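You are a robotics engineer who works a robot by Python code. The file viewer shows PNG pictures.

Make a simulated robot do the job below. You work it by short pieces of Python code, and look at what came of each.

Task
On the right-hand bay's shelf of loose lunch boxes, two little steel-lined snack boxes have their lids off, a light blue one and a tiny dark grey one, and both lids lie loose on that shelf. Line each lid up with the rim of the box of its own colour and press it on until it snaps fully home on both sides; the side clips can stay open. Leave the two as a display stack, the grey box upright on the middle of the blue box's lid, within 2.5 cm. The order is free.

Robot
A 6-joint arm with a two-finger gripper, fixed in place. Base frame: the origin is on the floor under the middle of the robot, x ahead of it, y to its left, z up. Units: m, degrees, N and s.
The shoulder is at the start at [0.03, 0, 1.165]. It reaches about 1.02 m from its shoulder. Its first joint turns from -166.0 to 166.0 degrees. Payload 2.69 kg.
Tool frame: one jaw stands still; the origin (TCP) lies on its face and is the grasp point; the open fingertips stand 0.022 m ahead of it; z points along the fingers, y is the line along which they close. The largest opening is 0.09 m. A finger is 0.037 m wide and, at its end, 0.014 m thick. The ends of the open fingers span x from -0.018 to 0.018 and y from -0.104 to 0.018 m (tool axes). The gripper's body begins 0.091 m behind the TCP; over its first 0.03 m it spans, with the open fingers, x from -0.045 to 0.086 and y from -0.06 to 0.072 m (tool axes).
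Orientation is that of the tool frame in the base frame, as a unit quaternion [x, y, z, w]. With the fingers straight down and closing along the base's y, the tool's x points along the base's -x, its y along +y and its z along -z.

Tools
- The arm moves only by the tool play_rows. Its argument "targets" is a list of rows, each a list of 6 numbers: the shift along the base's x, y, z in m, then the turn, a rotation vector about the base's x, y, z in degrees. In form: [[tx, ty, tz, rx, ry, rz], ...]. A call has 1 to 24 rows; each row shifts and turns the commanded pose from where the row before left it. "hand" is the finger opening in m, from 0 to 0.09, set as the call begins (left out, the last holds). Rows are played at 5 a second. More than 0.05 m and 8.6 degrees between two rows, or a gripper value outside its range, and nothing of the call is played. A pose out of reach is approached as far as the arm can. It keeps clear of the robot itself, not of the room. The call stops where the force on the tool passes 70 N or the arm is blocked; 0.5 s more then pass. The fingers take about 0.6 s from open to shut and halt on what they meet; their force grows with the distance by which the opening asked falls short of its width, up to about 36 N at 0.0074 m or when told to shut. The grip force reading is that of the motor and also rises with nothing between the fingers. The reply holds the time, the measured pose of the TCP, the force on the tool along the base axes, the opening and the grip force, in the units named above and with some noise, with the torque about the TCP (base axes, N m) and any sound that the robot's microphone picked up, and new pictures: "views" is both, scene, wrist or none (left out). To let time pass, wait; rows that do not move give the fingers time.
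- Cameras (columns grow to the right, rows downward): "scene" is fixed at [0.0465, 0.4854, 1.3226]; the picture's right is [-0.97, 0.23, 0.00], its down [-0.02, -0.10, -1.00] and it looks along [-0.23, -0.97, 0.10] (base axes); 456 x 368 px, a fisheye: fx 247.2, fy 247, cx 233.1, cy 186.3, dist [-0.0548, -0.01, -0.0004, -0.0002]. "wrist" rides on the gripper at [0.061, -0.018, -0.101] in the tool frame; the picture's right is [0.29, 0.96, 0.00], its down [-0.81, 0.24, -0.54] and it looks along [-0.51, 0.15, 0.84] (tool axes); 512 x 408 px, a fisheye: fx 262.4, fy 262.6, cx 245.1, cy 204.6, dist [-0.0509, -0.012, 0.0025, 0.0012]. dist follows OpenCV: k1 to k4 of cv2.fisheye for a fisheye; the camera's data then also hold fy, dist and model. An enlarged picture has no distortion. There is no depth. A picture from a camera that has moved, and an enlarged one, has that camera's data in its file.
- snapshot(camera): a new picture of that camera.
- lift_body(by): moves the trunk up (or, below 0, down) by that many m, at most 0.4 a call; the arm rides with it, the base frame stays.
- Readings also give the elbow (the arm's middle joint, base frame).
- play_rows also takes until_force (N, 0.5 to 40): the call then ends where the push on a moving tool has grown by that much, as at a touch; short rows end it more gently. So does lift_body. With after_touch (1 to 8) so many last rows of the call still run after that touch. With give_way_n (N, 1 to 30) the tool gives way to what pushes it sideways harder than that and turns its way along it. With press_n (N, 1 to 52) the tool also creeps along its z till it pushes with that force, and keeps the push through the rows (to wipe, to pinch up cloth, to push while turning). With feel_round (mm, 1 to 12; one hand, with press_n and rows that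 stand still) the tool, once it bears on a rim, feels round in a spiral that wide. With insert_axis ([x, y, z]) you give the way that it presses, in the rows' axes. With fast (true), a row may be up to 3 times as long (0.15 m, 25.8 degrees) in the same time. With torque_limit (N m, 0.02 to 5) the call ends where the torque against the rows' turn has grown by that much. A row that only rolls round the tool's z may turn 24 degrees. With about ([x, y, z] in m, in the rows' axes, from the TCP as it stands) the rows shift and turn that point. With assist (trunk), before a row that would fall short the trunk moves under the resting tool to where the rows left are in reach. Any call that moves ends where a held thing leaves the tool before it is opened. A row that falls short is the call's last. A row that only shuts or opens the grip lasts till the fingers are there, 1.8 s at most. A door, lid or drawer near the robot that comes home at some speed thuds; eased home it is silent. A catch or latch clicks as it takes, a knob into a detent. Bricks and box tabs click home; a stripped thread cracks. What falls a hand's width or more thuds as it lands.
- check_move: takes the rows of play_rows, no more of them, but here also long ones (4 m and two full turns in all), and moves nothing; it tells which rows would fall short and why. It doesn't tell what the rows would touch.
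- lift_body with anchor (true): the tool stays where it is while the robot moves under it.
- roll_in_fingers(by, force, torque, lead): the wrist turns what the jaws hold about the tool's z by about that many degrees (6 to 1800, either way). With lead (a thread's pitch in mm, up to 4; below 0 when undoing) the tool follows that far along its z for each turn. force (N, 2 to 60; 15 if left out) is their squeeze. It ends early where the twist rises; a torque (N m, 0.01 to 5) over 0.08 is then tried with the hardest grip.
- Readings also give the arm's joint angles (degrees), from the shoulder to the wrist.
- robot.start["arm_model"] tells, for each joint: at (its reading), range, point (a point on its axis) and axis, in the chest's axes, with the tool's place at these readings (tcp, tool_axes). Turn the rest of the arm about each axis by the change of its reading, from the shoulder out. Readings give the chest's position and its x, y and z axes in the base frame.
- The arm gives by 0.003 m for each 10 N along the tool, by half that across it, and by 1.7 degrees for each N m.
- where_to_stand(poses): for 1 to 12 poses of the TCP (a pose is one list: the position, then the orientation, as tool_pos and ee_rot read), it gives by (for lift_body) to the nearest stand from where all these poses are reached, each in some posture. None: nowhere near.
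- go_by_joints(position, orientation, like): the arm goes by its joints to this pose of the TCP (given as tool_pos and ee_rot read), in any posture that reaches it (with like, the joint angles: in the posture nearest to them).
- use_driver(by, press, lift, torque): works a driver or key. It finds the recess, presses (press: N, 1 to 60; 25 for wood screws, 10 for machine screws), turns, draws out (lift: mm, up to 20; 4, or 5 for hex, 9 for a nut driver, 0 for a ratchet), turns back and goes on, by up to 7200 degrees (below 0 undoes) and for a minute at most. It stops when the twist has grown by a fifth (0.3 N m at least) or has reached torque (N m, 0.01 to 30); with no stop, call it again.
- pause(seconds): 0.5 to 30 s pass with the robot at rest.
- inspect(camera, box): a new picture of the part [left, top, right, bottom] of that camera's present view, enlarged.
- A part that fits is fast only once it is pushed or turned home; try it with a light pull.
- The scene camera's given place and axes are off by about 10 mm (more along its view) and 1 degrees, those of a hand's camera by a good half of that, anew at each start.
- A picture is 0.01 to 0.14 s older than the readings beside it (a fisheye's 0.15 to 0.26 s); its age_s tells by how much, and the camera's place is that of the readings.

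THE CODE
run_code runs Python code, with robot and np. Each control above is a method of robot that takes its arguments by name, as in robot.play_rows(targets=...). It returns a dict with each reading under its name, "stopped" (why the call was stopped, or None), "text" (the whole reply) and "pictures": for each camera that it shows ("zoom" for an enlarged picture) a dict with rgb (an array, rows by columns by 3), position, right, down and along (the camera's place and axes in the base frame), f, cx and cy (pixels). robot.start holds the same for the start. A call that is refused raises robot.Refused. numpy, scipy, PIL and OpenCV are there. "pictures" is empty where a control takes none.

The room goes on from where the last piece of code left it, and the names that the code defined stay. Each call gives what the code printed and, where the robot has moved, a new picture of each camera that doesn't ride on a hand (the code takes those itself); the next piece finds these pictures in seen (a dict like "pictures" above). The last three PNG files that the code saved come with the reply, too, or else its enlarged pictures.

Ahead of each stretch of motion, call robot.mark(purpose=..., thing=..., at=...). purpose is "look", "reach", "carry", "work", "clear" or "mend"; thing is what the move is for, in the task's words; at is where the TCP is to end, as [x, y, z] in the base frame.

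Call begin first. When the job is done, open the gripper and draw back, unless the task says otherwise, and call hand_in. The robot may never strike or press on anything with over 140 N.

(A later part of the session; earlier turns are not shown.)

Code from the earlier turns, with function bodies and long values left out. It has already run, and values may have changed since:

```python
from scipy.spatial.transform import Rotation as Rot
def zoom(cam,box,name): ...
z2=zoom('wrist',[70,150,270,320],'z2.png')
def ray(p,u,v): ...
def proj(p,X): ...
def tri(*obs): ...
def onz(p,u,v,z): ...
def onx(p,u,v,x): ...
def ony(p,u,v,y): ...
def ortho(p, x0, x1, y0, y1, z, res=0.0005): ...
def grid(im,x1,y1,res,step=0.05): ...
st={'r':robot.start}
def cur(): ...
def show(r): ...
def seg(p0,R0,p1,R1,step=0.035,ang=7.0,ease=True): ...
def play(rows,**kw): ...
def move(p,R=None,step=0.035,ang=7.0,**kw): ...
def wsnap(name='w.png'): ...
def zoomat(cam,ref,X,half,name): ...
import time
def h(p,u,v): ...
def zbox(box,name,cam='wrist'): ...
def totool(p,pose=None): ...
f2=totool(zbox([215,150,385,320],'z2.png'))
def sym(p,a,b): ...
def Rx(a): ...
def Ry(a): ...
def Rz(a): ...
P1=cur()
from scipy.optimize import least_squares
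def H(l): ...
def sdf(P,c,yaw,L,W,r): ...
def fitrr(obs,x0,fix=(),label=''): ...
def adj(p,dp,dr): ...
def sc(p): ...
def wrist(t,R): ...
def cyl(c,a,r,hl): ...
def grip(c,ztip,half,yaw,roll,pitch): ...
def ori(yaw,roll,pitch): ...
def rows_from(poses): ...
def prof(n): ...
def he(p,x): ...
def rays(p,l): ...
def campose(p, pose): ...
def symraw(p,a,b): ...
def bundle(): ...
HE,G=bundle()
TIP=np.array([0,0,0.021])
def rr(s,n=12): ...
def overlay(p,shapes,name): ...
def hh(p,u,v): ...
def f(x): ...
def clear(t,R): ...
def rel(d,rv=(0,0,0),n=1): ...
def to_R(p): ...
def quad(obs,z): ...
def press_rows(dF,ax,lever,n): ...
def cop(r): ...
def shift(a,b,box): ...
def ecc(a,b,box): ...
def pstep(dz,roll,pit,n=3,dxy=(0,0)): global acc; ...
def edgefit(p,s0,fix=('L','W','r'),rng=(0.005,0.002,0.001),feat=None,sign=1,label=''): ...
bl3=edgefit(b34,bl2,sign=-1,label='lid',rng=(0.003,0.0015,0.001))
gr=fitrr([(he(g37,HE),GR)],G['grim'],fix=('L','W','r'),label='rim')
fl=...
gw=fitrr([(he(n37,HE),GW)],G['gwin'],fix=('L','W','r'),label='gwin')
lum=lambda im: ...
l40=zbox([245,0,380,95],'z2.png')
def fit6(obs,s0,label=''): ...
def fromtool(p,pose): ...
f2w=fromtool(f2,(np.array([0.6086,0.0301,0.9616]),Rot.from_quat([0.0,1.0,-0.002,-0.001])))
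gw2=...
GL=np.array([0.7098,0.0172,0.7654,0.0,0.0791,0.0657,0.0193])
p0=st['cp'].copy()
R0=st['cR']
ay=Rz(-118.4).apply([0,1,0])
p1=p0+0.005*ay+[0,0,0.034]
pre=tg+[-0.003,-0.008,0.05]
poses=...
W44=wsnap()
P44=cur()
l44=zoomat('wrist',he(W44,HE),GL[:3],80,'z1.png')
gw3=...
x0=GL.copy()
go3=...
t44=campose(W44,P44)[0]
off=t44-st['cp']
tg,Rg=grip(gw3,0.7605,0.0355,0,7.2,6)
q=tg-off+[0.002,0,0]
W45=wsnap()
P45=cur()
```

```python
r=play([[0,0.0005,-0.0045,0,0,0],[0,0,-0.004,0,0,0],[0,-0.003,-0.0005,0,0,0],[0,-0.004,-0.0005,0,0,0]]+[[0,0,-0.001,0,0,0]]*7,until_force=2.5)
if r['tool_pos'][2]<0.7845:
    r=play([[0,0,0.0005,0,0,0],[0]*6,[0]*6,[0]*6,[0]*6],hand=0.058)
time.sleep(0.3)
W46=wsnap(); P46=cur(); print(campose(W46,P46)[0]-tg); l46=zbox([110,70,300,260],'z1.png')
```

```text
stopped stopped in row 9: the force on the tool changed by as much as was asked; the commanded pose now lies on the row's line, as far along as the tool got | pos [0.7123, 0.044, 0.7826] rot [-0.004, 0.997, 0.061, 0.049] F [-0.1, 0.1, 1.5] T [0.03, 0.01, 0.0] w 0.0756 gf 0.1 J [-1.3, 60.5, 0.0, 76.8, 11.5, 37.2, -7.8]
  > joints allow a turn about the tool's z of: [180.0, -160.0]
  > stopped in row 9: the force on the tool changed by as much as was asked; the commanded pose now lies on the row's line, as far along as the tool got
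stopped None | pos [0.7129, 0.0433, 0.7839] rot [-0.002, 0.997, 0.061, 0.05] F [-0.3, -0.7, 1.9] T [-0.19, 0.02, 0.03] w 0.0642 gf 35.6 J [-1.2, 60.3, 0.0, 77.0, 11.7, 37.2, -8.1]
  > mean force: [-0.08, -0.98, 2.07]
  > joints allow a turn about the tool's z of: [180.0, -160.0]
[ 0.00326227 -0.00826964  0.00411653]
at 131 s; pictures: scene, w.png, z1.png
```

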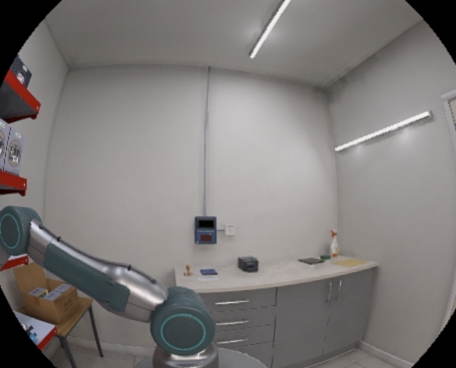

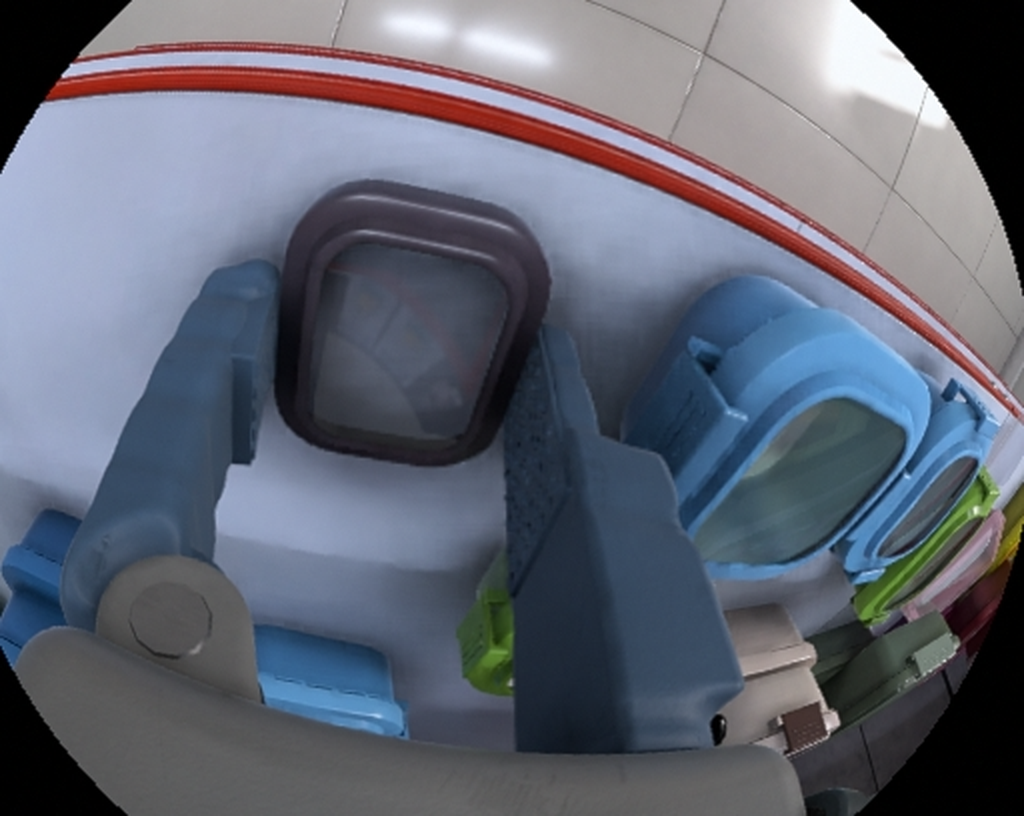

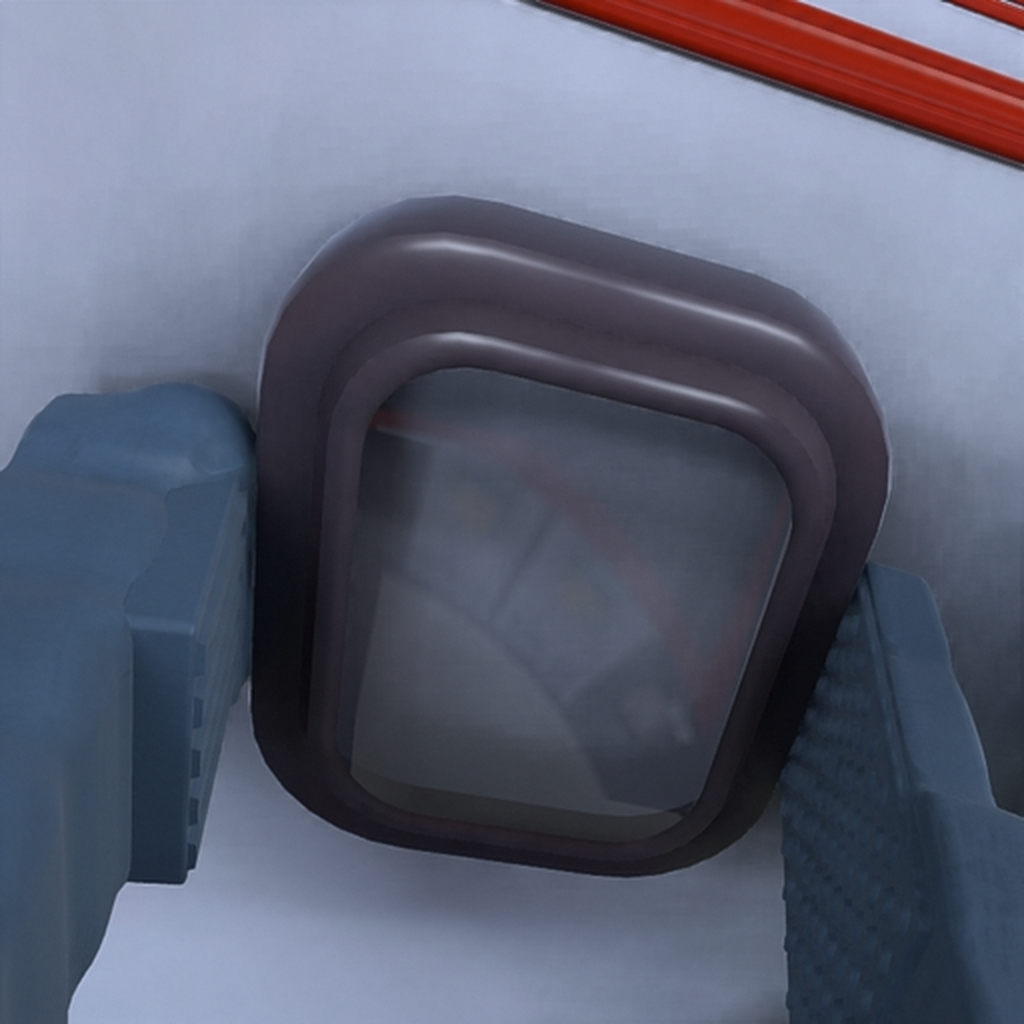

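```python
KW=H([(465,367),(420,376),(380,405),(363,455),(357,550),(352,660),(351,760),(366,793),(400,812),(500,826),(610,840),(660,835),(697,806),(727,720),(762,620),(790,530),(789,485),(768,453),(725,428),(630,404),(540,381)])
KO=H([(259,400),(256,500),(253,620),(253,720),(272,773),(315,814),(375,841),(490,858),(620,877),(685,868),(740,835),(775,785),(865,570),(888,490)])
kw=fitrr([(he(l46,HE),KW)],gw3,fix=('L','W','r'),label='win'); fit6([(he(l46,HE),KW)],kw,'win6')
x0=go3.copy(); x0[:2]=kw[:2]; ko=fitrr([(he(l46,HE),KO)],x0,fix=('L','W','r'),label='outer')
t46=campose(W46,P46)[0]; st['cp']=P46[0]+[0,0,-0.0005]; st['cR']=Rg; p0=st['cp'].copy(); R0=Rg; off=t46-p0
dyaw=61.5-ko[3]
tp=np.r_[0.7005,-0.2378,0]+Rz(dyaw).apply(t46-np.r_[ko[:2],0])+[0,0,0.092]-off
print(tp,clear(tp,Rz(dyaw)*R0))
robot.mark(purpose='carry',thing='dark grey lid',at=list(map(float,tp-[0,0,0.02])))
up=p0+[-0.004,-0.012,0.035]
r=play(rows_from([(p0+[0,0,0.004],R0),(p0+[-0.001,-0.003,0.016],R0),(up,R0)]))
if r['stopped'] is None and r['width']>0.063:
    mid=tp+[-0.004,0.04,0]
    poses=[(up+(mid-up)*np.array([s**0.8,s,1-(1-s)**2]),Rz(dyaw*s)*R0) for s in prof(11)]
    print([clear(*q)[0] for q in poses])
    r=play(rows_from(poses)+[[0]*6]*2)
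time.sleep(0.3)
W47=wsnap(); P47=cur(); l47=zbox([110,70,300,260],'z1.png'); l47b=zbox([80,10,290,220],'z3.png'); s47=zbox([18,310,46,340],'z2.png','scene')
print('slip',ecc(l46,l47,(400,320,540,360)),ecc(l46,l47,(740,400,820,470)))
```

```text
win {'x': 0.7113, 'y': 0.011, 'z': 0.7728, 'yaw': 1.4429, 'L': 0.0581, 'W': 0.0438, 'r': 0.0109} rms mm 0.25
win6 [ 0.7116  0.0111  0.7723  1.4634 -0.5612 -0.8541] rms 0.21
outer {'x': 0.7125, 'y': 0.0109, 'z': 0.7673, 'yaw': 0.2253, 'L': 0.0784, 'W': 0.0655, 'r': 0.0189} rms mm 0.18
[ 0.67404373 -0.22159845  0.8754    ] (0.0092, 0.707)
stopped None | pos [0.7073, 0.0309, 0.8186] rot [-0.002, 0.997, 0.065, 0.05] F [0.6, -0.5, -0.2] T [-0.02, 0.04, 0.0] w 0.0642 gf 35.2 J [0.0, 56.4, 0.0, 79.1, 11.9, 39.2, -9.1]
  > joints allow a turn about the tool's z of: [180.0, -160.0]
[0.0234, 0.0235, 0.023, 0.0221, 0.021, 0.0198, 0.0185, 0.0172, 0.016, 0.0148, 0.0142]
stopped None | pos [0.6691, -0.1799, 0.8771] rot [-0.509, 0.857, 0.081, 0.009] F [0.9, -0.5, 0.1] T [0.0, 0.0, 0.0] w 0.0642 gf 34.8 J [18.2, 55.7, 0.0, 69.8, 7.9, 60.9, -83.8]
  > mean force: [-0.27, -0.05, 0.16]
  > joints allow a turn about the tool's z of: [250.0, -80.0]
slip [12.3 -5.9] None
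at 135 s; pictures: scene, z1.png, z3.png, z2.png
```

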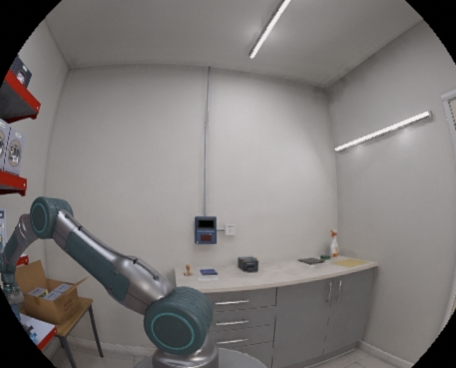

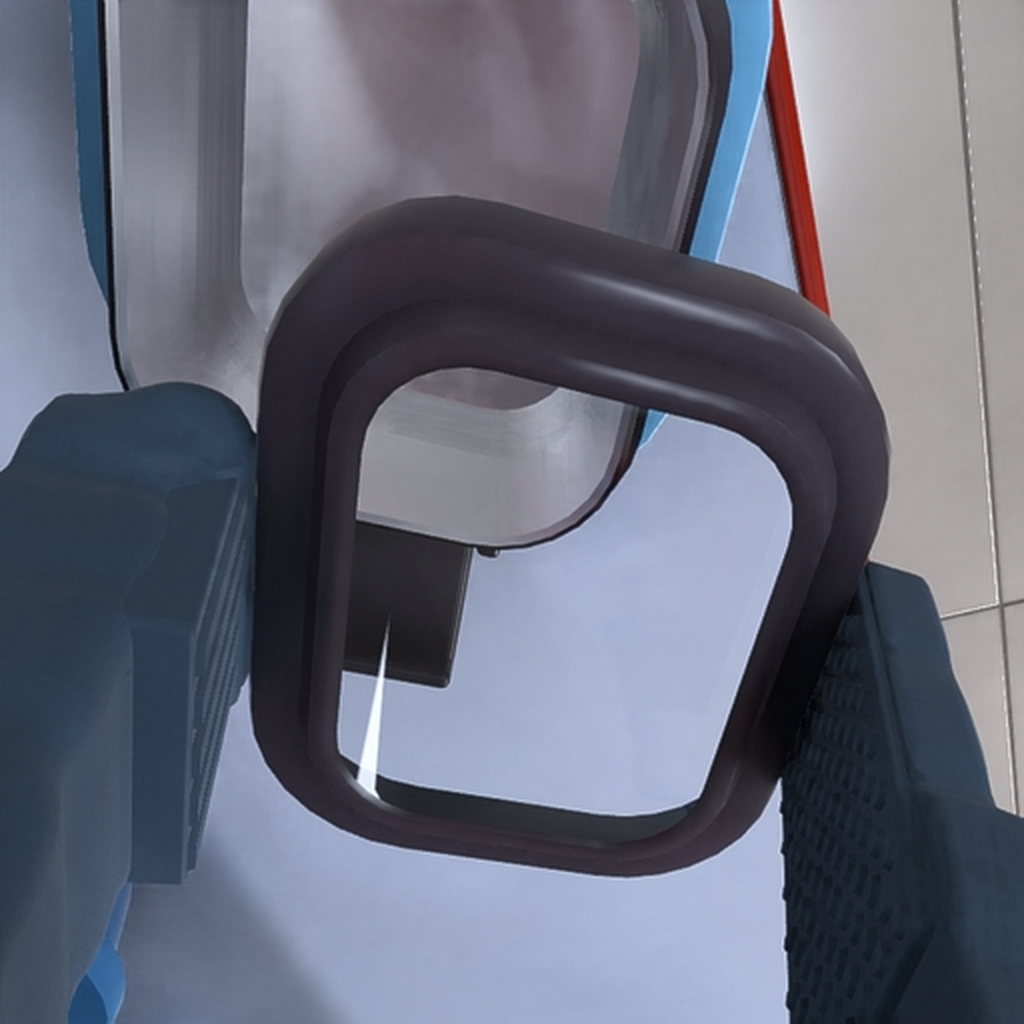

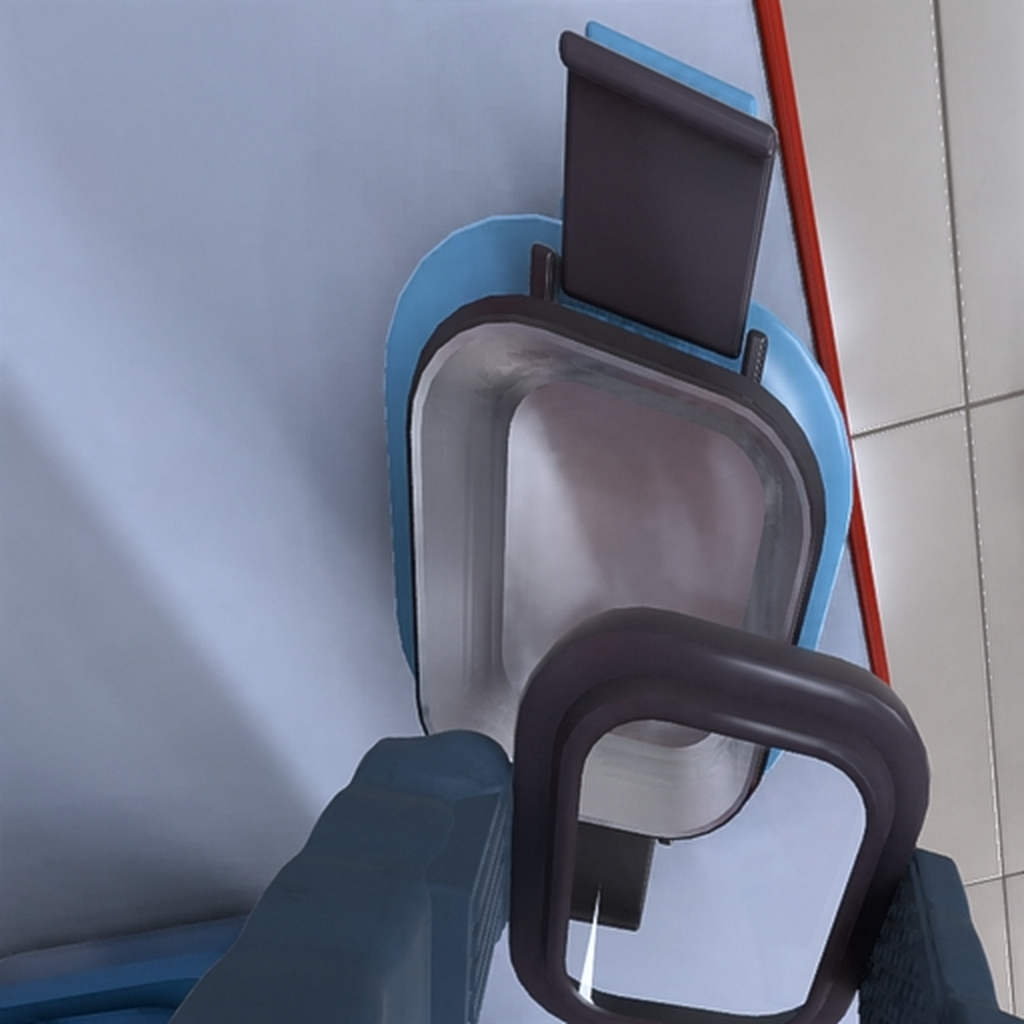

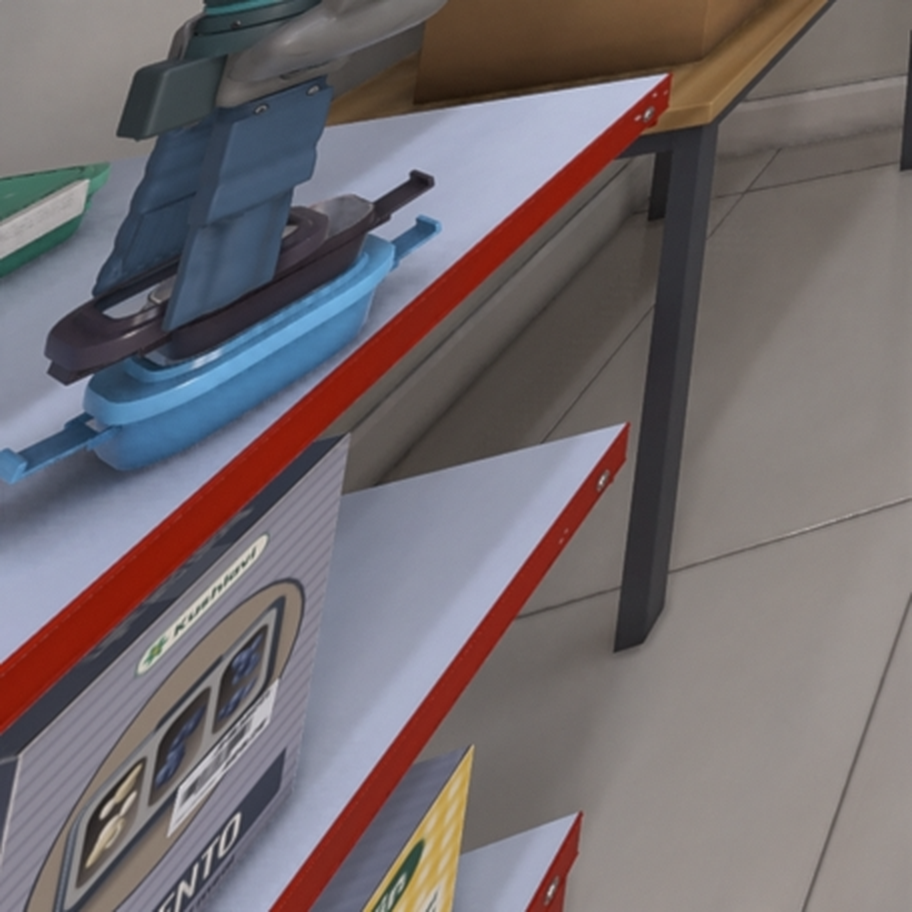

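```python
o47=[(he(l47b,HE),H([(520,322),(485,324),(450,342),(425,372),(413,410),(414,500),(417,620),(421,705),(580,340),(660,369),(730,396),(770,426),(798,466),(812,510),(808,560),(793,625)])),(he(l47,HE),H([(360,520),(420,534),(490,546),(535,540),(575,519),(605,485),(623,450),(632,415)]))]
x0=gr.copy(); x0[:4]=[0.70,-0.238,0.838,61.5]
r47=fitrr(o47,x0,fix=('L','W','r'),label='rim'); fit6(o47,r47,'rim6')
KB=H([(455,195),(400,201),(345,228),(520,211),(620,238),(740,270),(800,296)])
def heldlid(p,c):
    x0=kw.copy(); x0[:4]=c; a=fitrr([(he(p,HE),KW)],x0,fix=('L','W','r'),label='win')
    x0=ko.copy(); x0[:4]=a[:4]; b=fitrr([(he(p,HE),KO)],x0,fix=('L','W','r'),label='outer')
    fitrr([(he(p,HE),KB)],b,fix=('x','y','yaw','L','W','r'),label='bottom')
    return a,b
a46=heldlid(l46,kw[:4]); a47,b47=heldlid(l47,[0.696,-0.197,0.865,61.5])
x0=bl3.copy(); fitrr([(he(l47b,HE),H([(530,215),(490,216),(455,232),(420,262),(398,298),(386,350),(387,450),(394,570),(400,635),(790,328),(828,380),(848,440),(849,510),(830,600)]))],x0,fix=('L','W','r'),label='blue lid')
print((to_R(l47)*to_R(l46).inv()).apply([0,0,1]))
```

```text
rim {'x': 0.7019, 'y': -0.2358, 'z': 0.8401, 'yaw': 60.2705, 'L': 0.0706, 'W': 0.0573, 'r': 0.0164} rms mm 0.25
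rim6 [ 0.7019 -0.2359  0.8394 60.5582  1.7231 -1.9223] rms 0.19
win {'x': 0.7113, 'y': 0.011, 'z': 0.7728, 'yaw': 1.4429, 'L': 0.0581, 'W': 0.0438, 'r': 0.0109} rms mm 0.25
outer {'x': 0.7125, 'y': 0.0109, 'z': 0.7673, 'yaw': 0.2253, 'L': 0.0784, 'W': 0.0655, 'r': 0.0189} rms mm 0.18
bottom {'x': 0.7125, 'y': 0.0109, 'z': 0.7508, 'yaw': 0.2253, 'L': 0.0784, 'W': 0.0655, 'r': 0.0189} rms mm 0.17
win {'x': 0.6964, 'y': -0.1969, 'z': 0.8652, 'yaw': 62.6064, 'L': 0.0581, 'W': 0.0438, 'r': 0.0109} rms mm 0.24
outer {'x': 0.697, 'y': -0.196, 'z': 0.8598, 'yaw': 61.3827, 'L': 0.0784, 'W': 0.0655, 'r': 0.0189} rms mm 0.2
bottom {'x': 0.697, 'y': -0.196, 'z': 0.8435, 'yaw': 61.3827, 'L': 0.0784, 'W': 0.0655, 'r': 0.0189} rms mm 0.16
blue lid {'x': 0.704, 'y': -0.237, 'z': 0.8053, 'yaw': 61.4279, 'L': 0.0964, 'W': 0.0822, 'r': 0.0298} rms mm 0.14
[ 0.00620162 -0.00164507  0.99997942]
at 135 s; pictures: none, as the robot has not moved
```

```python
t47=campose(W47,P47)[0]
lc=np.array([0.6964,-0.1969,0.86]); dR=Rot.from_rotvec([-0.1,-0.3,-1.2],degrees=True)
newt=np.array([0.7019,-0.2358,0.853])+dR.apply(t47-lc); print(clear(newt,dR*st['cR']))
r=move(st['cp']+newt-t47,dR*st['cR'],step=0.012)
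time.sleep(0.6)
W48=wsnap(); P48=cur(); print(campose(W48,P48)[0]-t47,P48[0]-P47[0],newt-t47)
l48=zbox([110,70,300,260],'z1.png'); l48b=zbox([80,10,290,220],'z3.png'); s48=zbox([18,310,46,340],'z2.png','scene')
```

```text
(0.0096, 0.706)
stopped None | pos [0.6737, -0.2199, 0.8694] rot [-0.502, 0.861, 0.078, 0.016] F [-0.7, 0.8, 0.2] T [-0.01, 0.04, -0.02] w 0.0642 gf 35.1 J [21.3, 58.5, 0.0, 65.3, 7.9, 62.1, -85.8]
  > joints allow a turn about the tool's z of: [250.0, -80.0]
[ 0.00498394 -0.04010783 -0.00907482] [ 0.0046 -0.04   -0.0077] [ 0.0057394  -0.03831611 -0.00716592]
at 136 s; pictures: scene, z1.png, z3.png, z2.png
```

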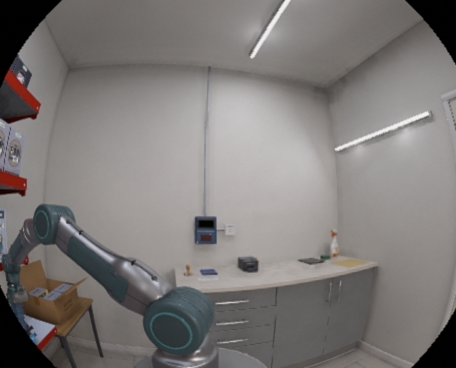

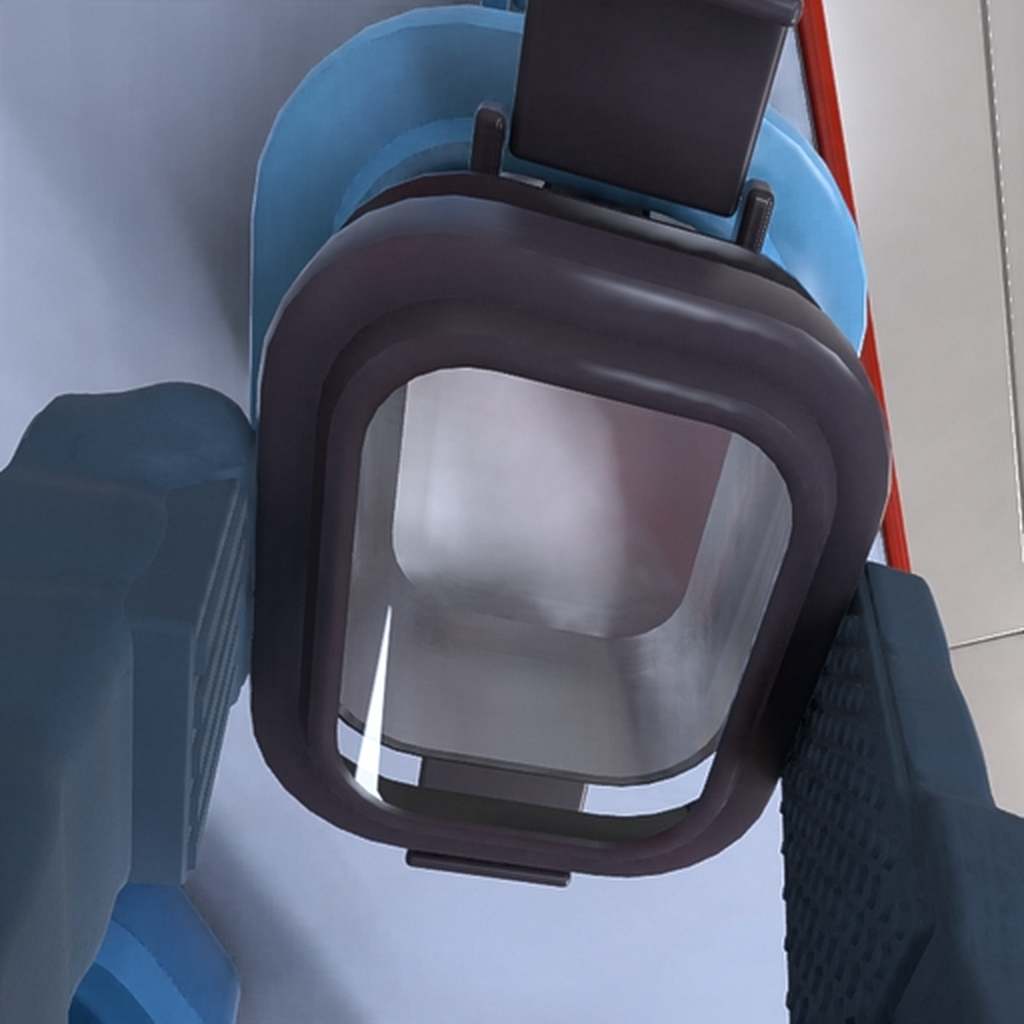

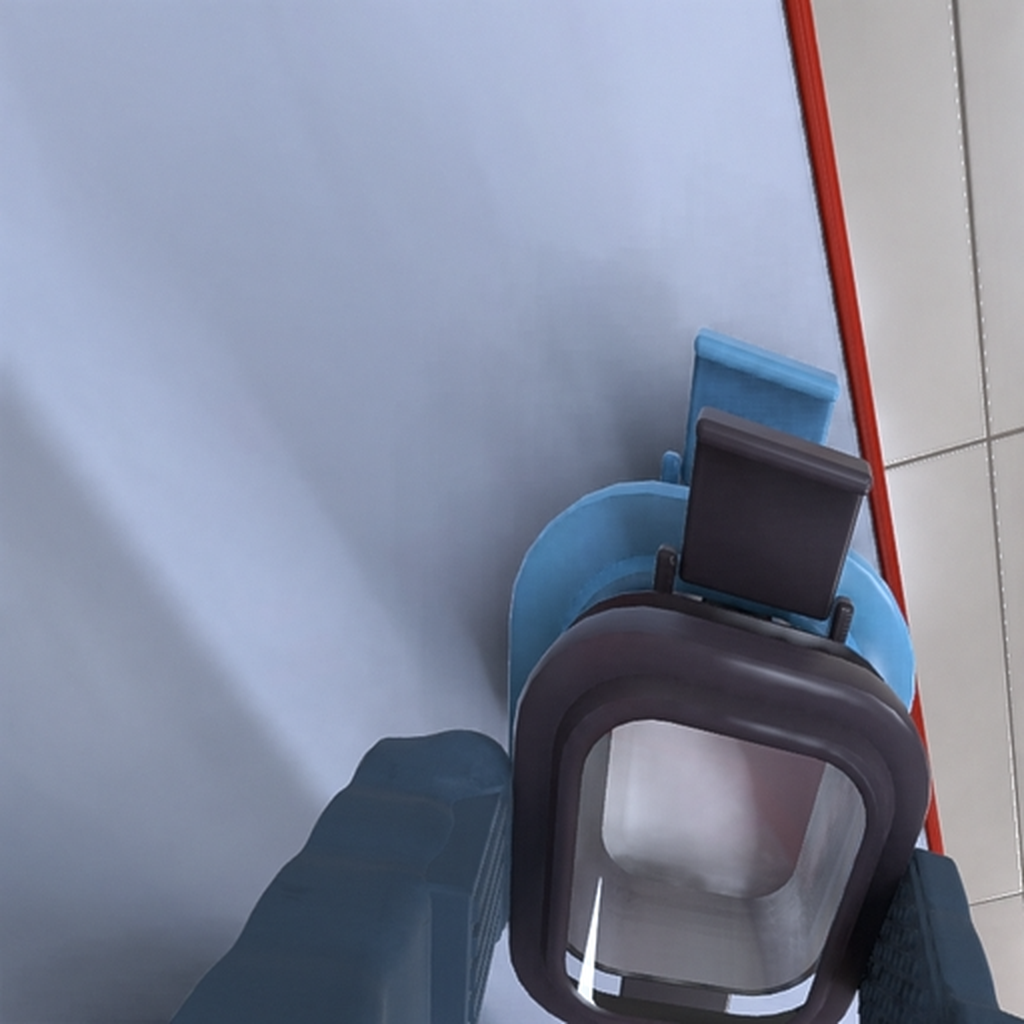

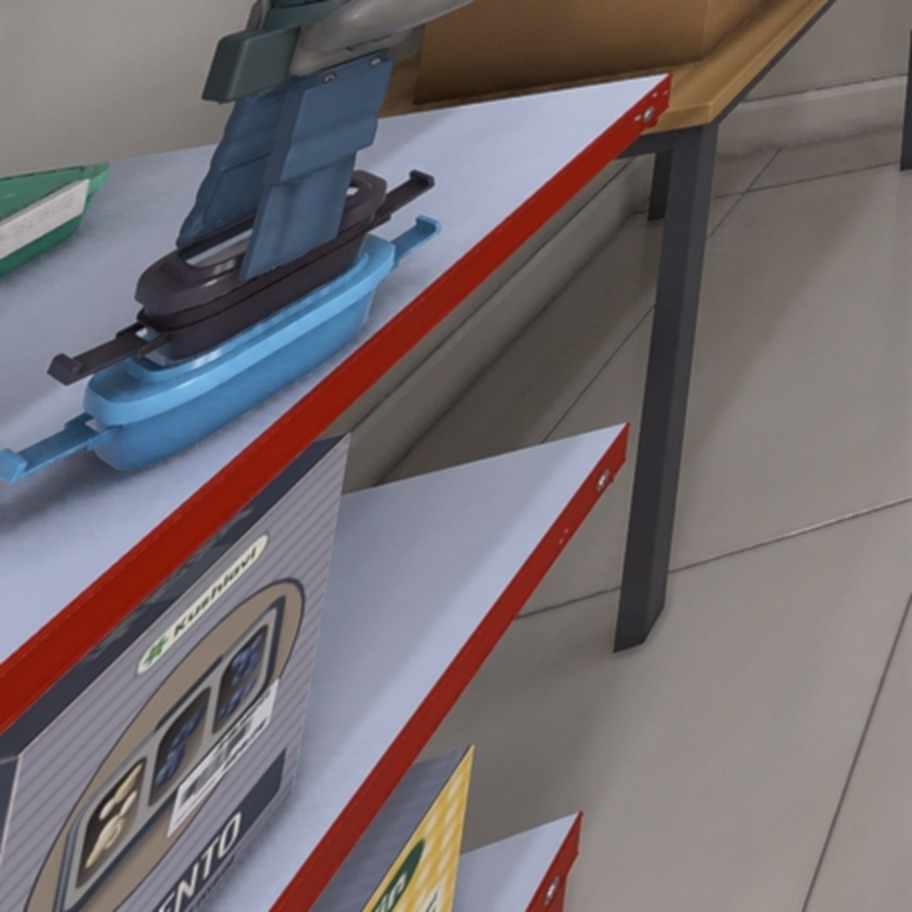

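```python
a48,b48=heldlid(l48,[0.701,-0.237,0.857,60.5])
q48=[hh(l48,412,858),hh(l48,565,879),hh(l48b,704,430),hh(l48b,862,487)]
for z in (0.830,0.832,0.834,0.836): print(quad(q48,z))
# far rim through the window + near flange outline share one pose
FR=H([(345,713),(385,738),(450,756),(530,769),(610,780),(660,775),(700,755)]); FL=H([(465,173),(420,177),(375,196),(560,196),(650,219),(740,245),(785,272)])
qq=he(l48,HE);o=qq['position']
def f(x):
    D=rays(qq,FR);P=o+D*((x[2]-o[2])/D[:,2])[:,None]; a=sdf(P,x[:2],60.4,*gr[4:])
    D=rays(qq,FL);P=o+D*((x[2]-(gr[2]-fl[2])-o[2])/D[:,2])[:,None]; b=sdf(P,x[:2],60.4,*fl[4:])
    return np.r_[a,b]*1000
s=least_squares(f,r47[:3],x_scale=0.001); print(s.x.round(4),f(s.x).round(2))
print((to_R(l48)*to_R(l46).inv()).apply([0,0,1]))
```

```text
win {'x': 0.7014, 'y': -0.2377, 'z': 0.8567, 'yaw': 61.5192, 'L': 0.0581, 'W': 0.0438, 'r': 0.0109} rms mm 0.29
outer {'x': 0.7024, 'y': -0.2364, 'z': 0.851, 'yaw': 60.3142, 'L': 0.0784, 'W': 0.0655, 'r': 0.0189} rms mm 0.17
bottom {'x': 0.7024, 'y': -0.2364, 'z': 0.8336, 'yaw': 60.3142, 'L': 0.0784, 'W': 0.0655, 'r': 0.0189} rms mm 0.2
(array([ 0.703 , -0.2368,  0.83  ]), np.float64(60.93), np.float64(0.1262))
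(array([ 0.7025, -0.2379,  0.832 ]), np.float64(60.93), np.float64(0.1244))
(array([ 0.7021, -0.2389,  0.834 ]), np.float64(60.93), np.float64(0.1225))
(array([ 0.7016, -0.2399,  0.836 ]), np.float64(60.93), np.float64(0.1206))
[ 0.7023 -0.2386  0.8379] [-0.3  -0.22  0.29  0.24 -0.04  0.02 -0.09 -0.05  0.11  0.22 -0.29  0.02
  0.09 -0.  ]
[-0.00832194 -0.0029207   0.99996111]
at 136 s; pictures: none, as the robot has not moved
```

```python
robot.mark(purpose='work',thing='dark grey lid',at=[0.6743,-0.2211,0.855])
r=play([[0.0003,-0.0013,-0.001,-0.1,0.3,0]]+[[0,0,-0.002,0,0,0]]*5+[[0,0,-0.0012,0,0,0]]*8,until_force=3)
time.sleep(0.6)
l49=zbox([110,70,300,260],'z1.png'); s49=zbox([18,310,46,340],'z2.png','scene'); P49=cur()
```

```text
stopped stopped in row 4: the force on the tool changed by as much as was asked; the commanded pose now lies on the row's line, as far along as the tool got | pos [0.6751, -0.2216, 0.8661] rot [-0.501, 0.861, 0.082, 0.013] F [0.6, 0.0, 1.2] T [-0.03, 0.02, 0.04] w 0.0642 gf 34.6 J [21.3, 59.4, 0.0, 63.9, 7.7, 63.1, -85.7]
  > joints allow a turn about the tool's z of: [250.0, -80.0]
  > stopped in row 4: the force on the tool changed by as much as was asked; the commanded pose now lies on the row's line, as far along as the tool got
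at 138 s; pictures: scene, z1.png, z2.png
```

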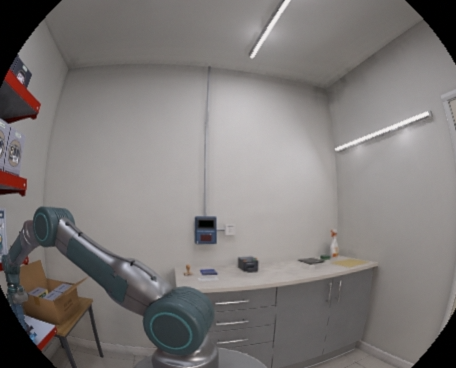

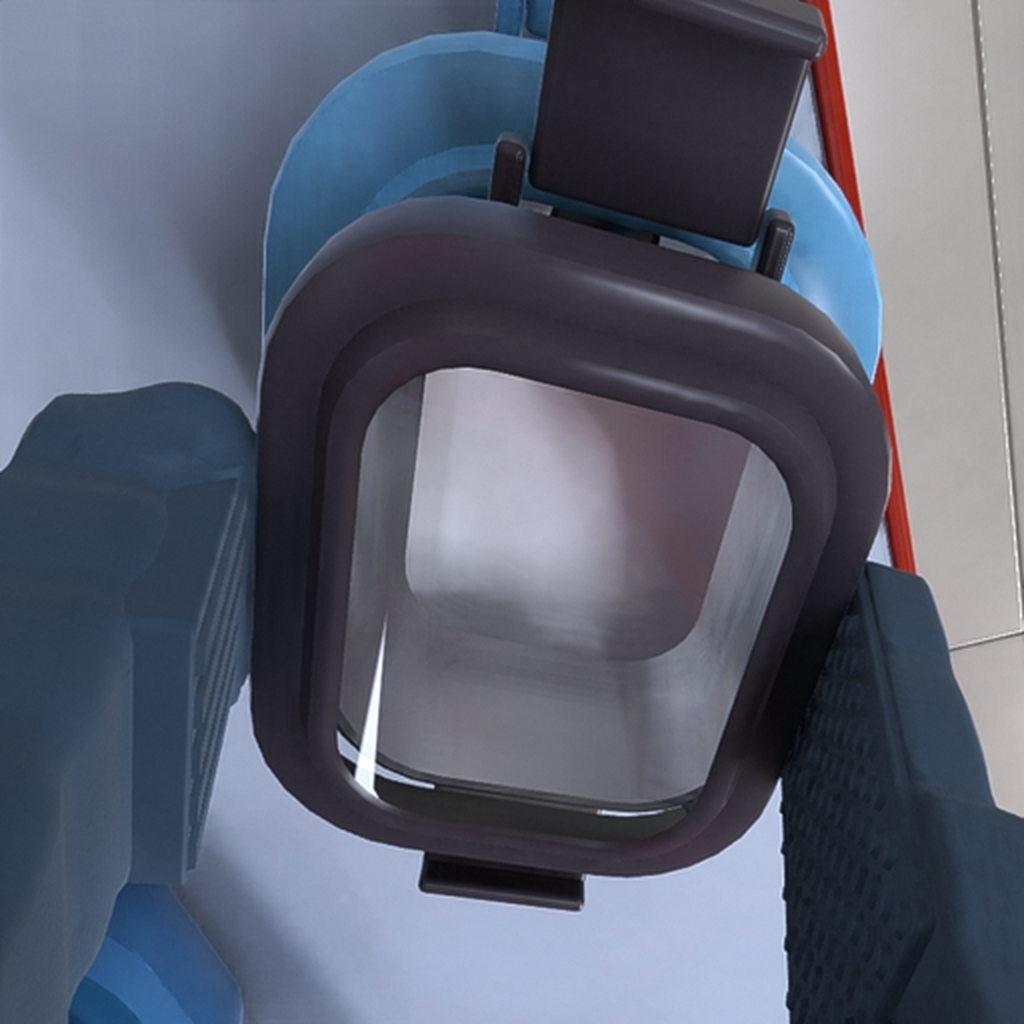

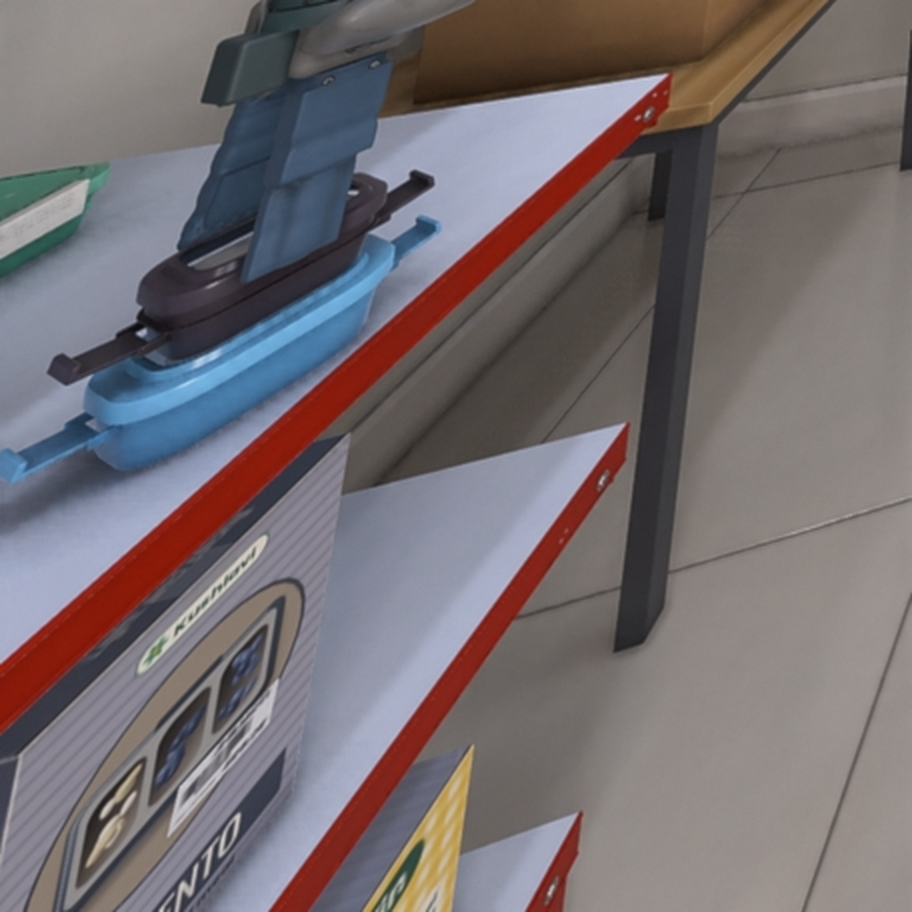

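```python
a49,b49=heldlid(l49,[0.703,-0.239,0.853,60.5])
q49=[hh(l49,425,886),hh(l49,579,906),hh(l49,565,-35),hh(l49,814,50)]
l49b=zbox([110,40,300,230],'z3.png')
FR=H([(345,726),(385,757),(450,778),(530,791),(610,803),(650,805),(690,796)])
qq=he(l49,HE);o=qq['position']
for z in (0.826,0.828):
    print('pins48',[onz(*hh(l48,*p),z) for p in ((489,112),(759,190))],'pins49',[onz(*hh(l49,*p),z) for p in ((510,142),(780,219))])
```

```text
win {'x': 0.7025, 'y': -0.2393, 'z': 0.8534, 'yaw': 61.5636, 'L': 0.0581, 'W': 0.0438, 'r': 0.0109} rms mm 0.26
outer {'x': 0.7033, 'y': -0.238, 'z': 0.8478, 'yaw': 60.3539, 'L': 0.0784, 'W': 0.0655, 'r': 0.0189} rms mm 0.18
bottom {'x': 0.7033, 'y': -0.238, 'z': 0.8308, 'yaw': 60.3539, 'L': 0.0784, 'W': 0.0655, 'r': 0.0189} rms mm 0.18
pins48 [array([ 0.6942, -0.2842,  0.826 ]), array([ 0.6681, -0.2698,  0.826 ])] pins49 [array([ 0.6935, -0.2832,  0.826 ]), array([ 0.6675, -0.2687,  0.826 ])]
pins48 [array([ 0.6939, -0.2845,  0.828 ]), array([ 0.6682, -0.2703,  0.828 ])] pins49 [array([ 0.6932, -0.2835,  0.828 ]), array([ 0.6676, -0.2693,  0.828 ])]
at 138 s; pictures: z3.png
```

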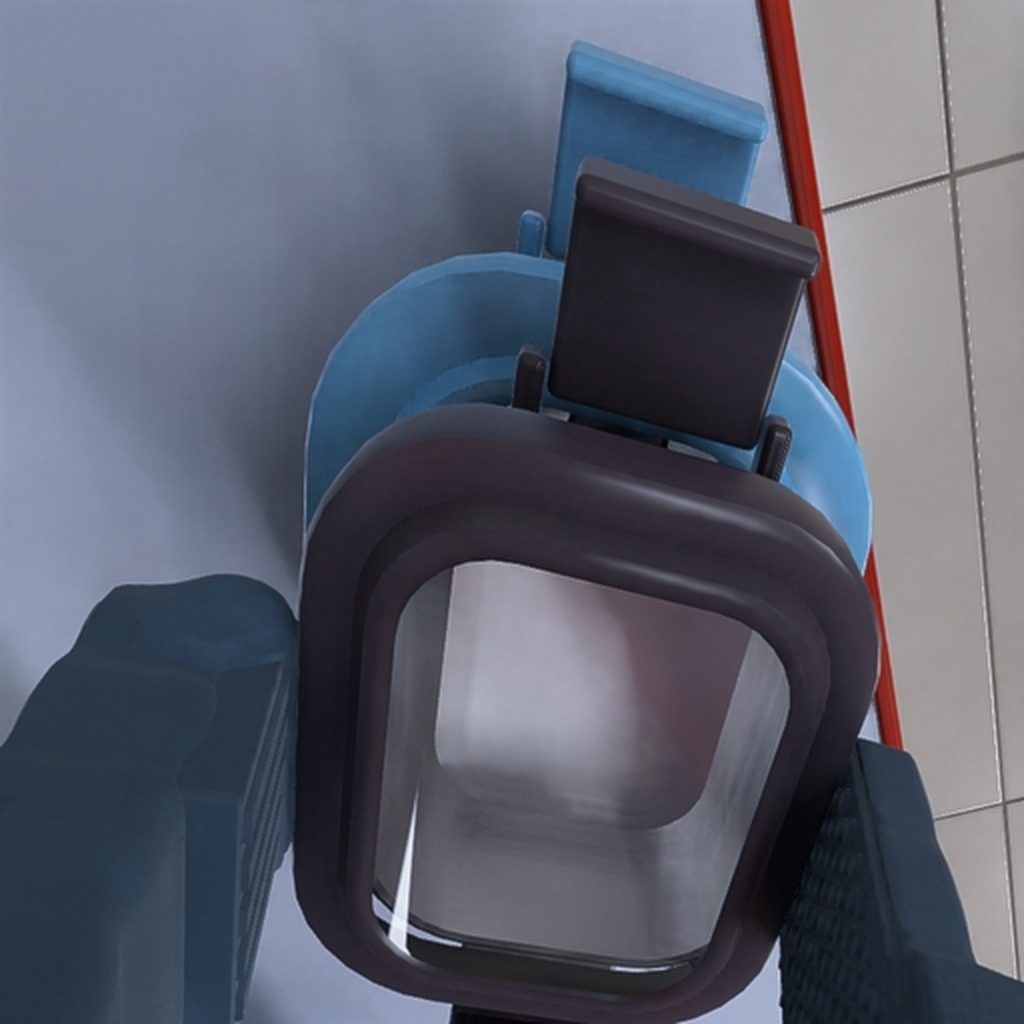

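```python
r=play([[-0.001,0.0011,0.0004,0,0,0],[0]*6]+[[0,0,-0.0015,0,0,0]]*4+[[0,0,-0.001,0,0,0]]*8,until_force=3.5)
time.sleep(0.6)
l50=zbox([110,70,300,260],'z1.png'); s50=zbox([18,310,46,340],'z2.png','scene'); P50=cur()
```

```text
stopped stopped in row 12: the force on the tool changed by as much as was asked; the commanded pose now lies on the row's line, as far along as the tool got | pos [0.6747, -0.2192, 0.8583] rot [-0.501, 0.862, 0.078, 0.012] F [0.3, -1.2, 1.7] T [-0.11, -0.02, -0.02] w 0.0642 gf 35.2 J [21.1, 59.6, 0.0, 64.8, 7.6, 61.8, -85.4]
  > joints allow a turn about the tool's z of: [250.0, -80.0]
  > heard: snap
  > stopped in row 12: the force on the tool changed by as much as was asked; the commanded pose now lies on the row's line, as far along as the tool got
at 141 s; pictures: scene, z1.png, z2.png
```

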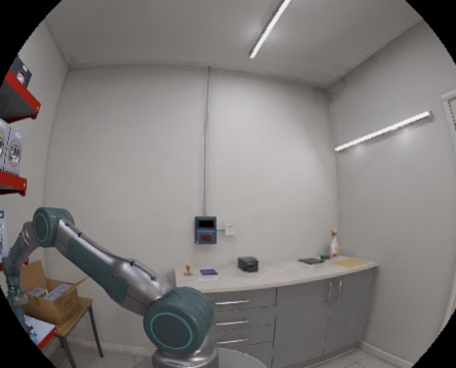

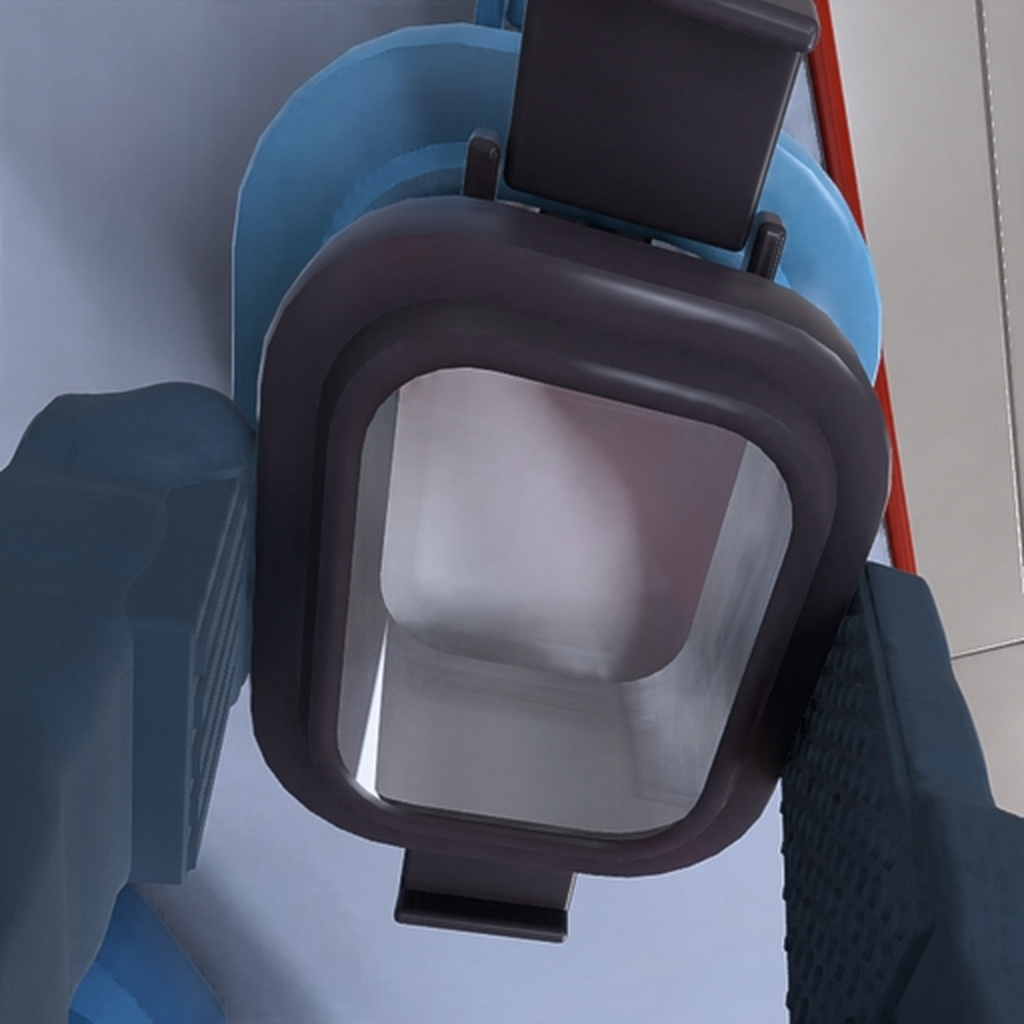

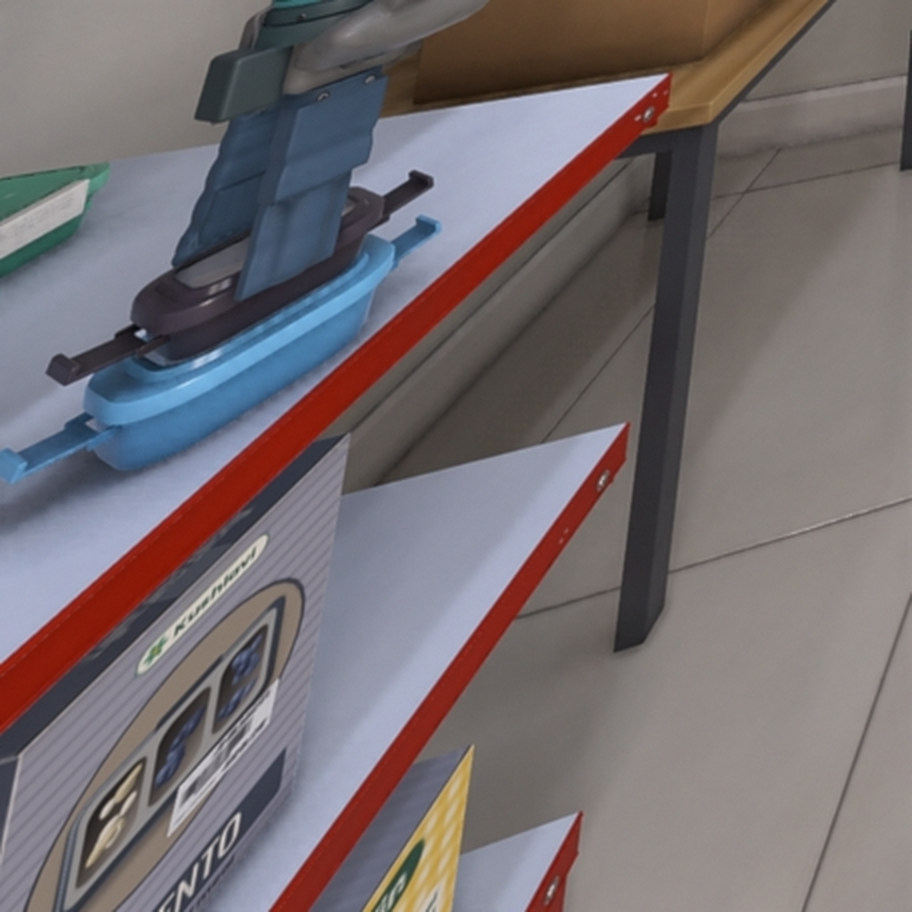

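```python
a50,b50=heldlid(l50,[0.702,-0.238,0.845,60.5]); t50=campose(l50,P50)[0]
yw=60.6; ax=Rz(yw).apply([1,0,0]); ay=Rz(yw).apply([0,1,0])
robot.mark(purpose='clear',thing='dark grey lid',at=list(map(float,P50[0]+0.003*ay+[0,0,0.018])))
r=play([[0]*6],hand=0.074)
st['cp'],st['cR']=cur(); p0=st['cp'].copy(); R0=st['cR']
Rq=ori(yw,-5,6); ctr=np.r_[a50[:2]+[0.0002,0.0003],a50[2]+0.0025]
tA=ctr-0.007*ax-0.006*ay-Rq.apply(TIP)-(t50-P50[0]); print(tA)
robot.mark(purpose='work',thing='dark grey lid',at=list(map(float,tA)))
p1=p0+0.003*ay; p2=p1+[0,0,0.020]; rv=(Rq*R0.inv()).as_rotvec(); e=tA+[0,0,0.009]
poses=[(p1,R0),(p1+[0,0,0.009],R0),(p2,Rot.from_rotvec(rv*0.1)*R0)]+[(p2+(e-p2)*np.array([s,s,s*s]),Rot.from_rotvec(rv*(0.1+0.9*s))*R0) for s in prof(5)]
print([clear(*q)[0] for q in poses],clear(tA+0.04*ax,Rq))
r=play(rows_from(poses)+[[0]*6]*2)
W51=wsnap(); P51=cur(); l51=zbox([170,70,380,280],'z1.png'); s51=zbox([18,310,46,340],'z2.png','scene')
```

```text
win {'x': 0.7012, 'y': -0.2356, 'z': 0.8452, 'yaw': 61.5576, 'L': 0.0581, 'W': 0.0438, 'r': 0.0109} rms mm 0.25
outer {'x': 0.702, 'y': -0.2346, 'z': 0.8397, 'yaw': 60.3425, 'L': 0.0784, 'W': 0.0655, 'r': 0.0189} rms mm 0.18
bottom {'x': 0.702, 'y': -0.2346, 'z': 0.823, 'yaw': 60.3425, 'L': 0.0784, 'W': 0.0655, 'r': 0.0189} rms mm 0.18
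stopped None | pos [0.6737, -0.2189, 0.8568] rot [-0.501, 0.862, 0.079, 0.012] F [0.0, 0.1, 0.3] T [-0.03, 0.0, 0.0] w 0.0739 gf 0.0 J [21.2, 59.6, 0.0, 65.0, 7.7, 61.7, -85.5]
  > mean force: [-0.1, 0.06, 1.0]
  > joints allow a turn about the tool's z of: [250.0, -80.0]
[ 0.70034756 -0.24496359  0.86921802]
[0.0125, 0.0126, 0.017, 0.0183, 0.0209, 0.0235, 0.026, 0.0273] (0.0091, 0.696)
stopped None | pos [0.7016, -0.2449, 0.8774] rot [-0.503, 0.862, -0.011, 0.066] F [-0.4, 0.2, -1.2] T [0.02, 0.01, 0.01] w 0.0739 gf 0.0 J [21.8, 55.8, 0.0, 69.4, 6.8, 49.3, -86.5]
  > mean force: [0.16, -0.03, -0.56]
  > joints allow a turn about the tool's z of: [250.0, -80.0]
at 143 s; pictures: scene, w.png, z1.png, z2.png
```

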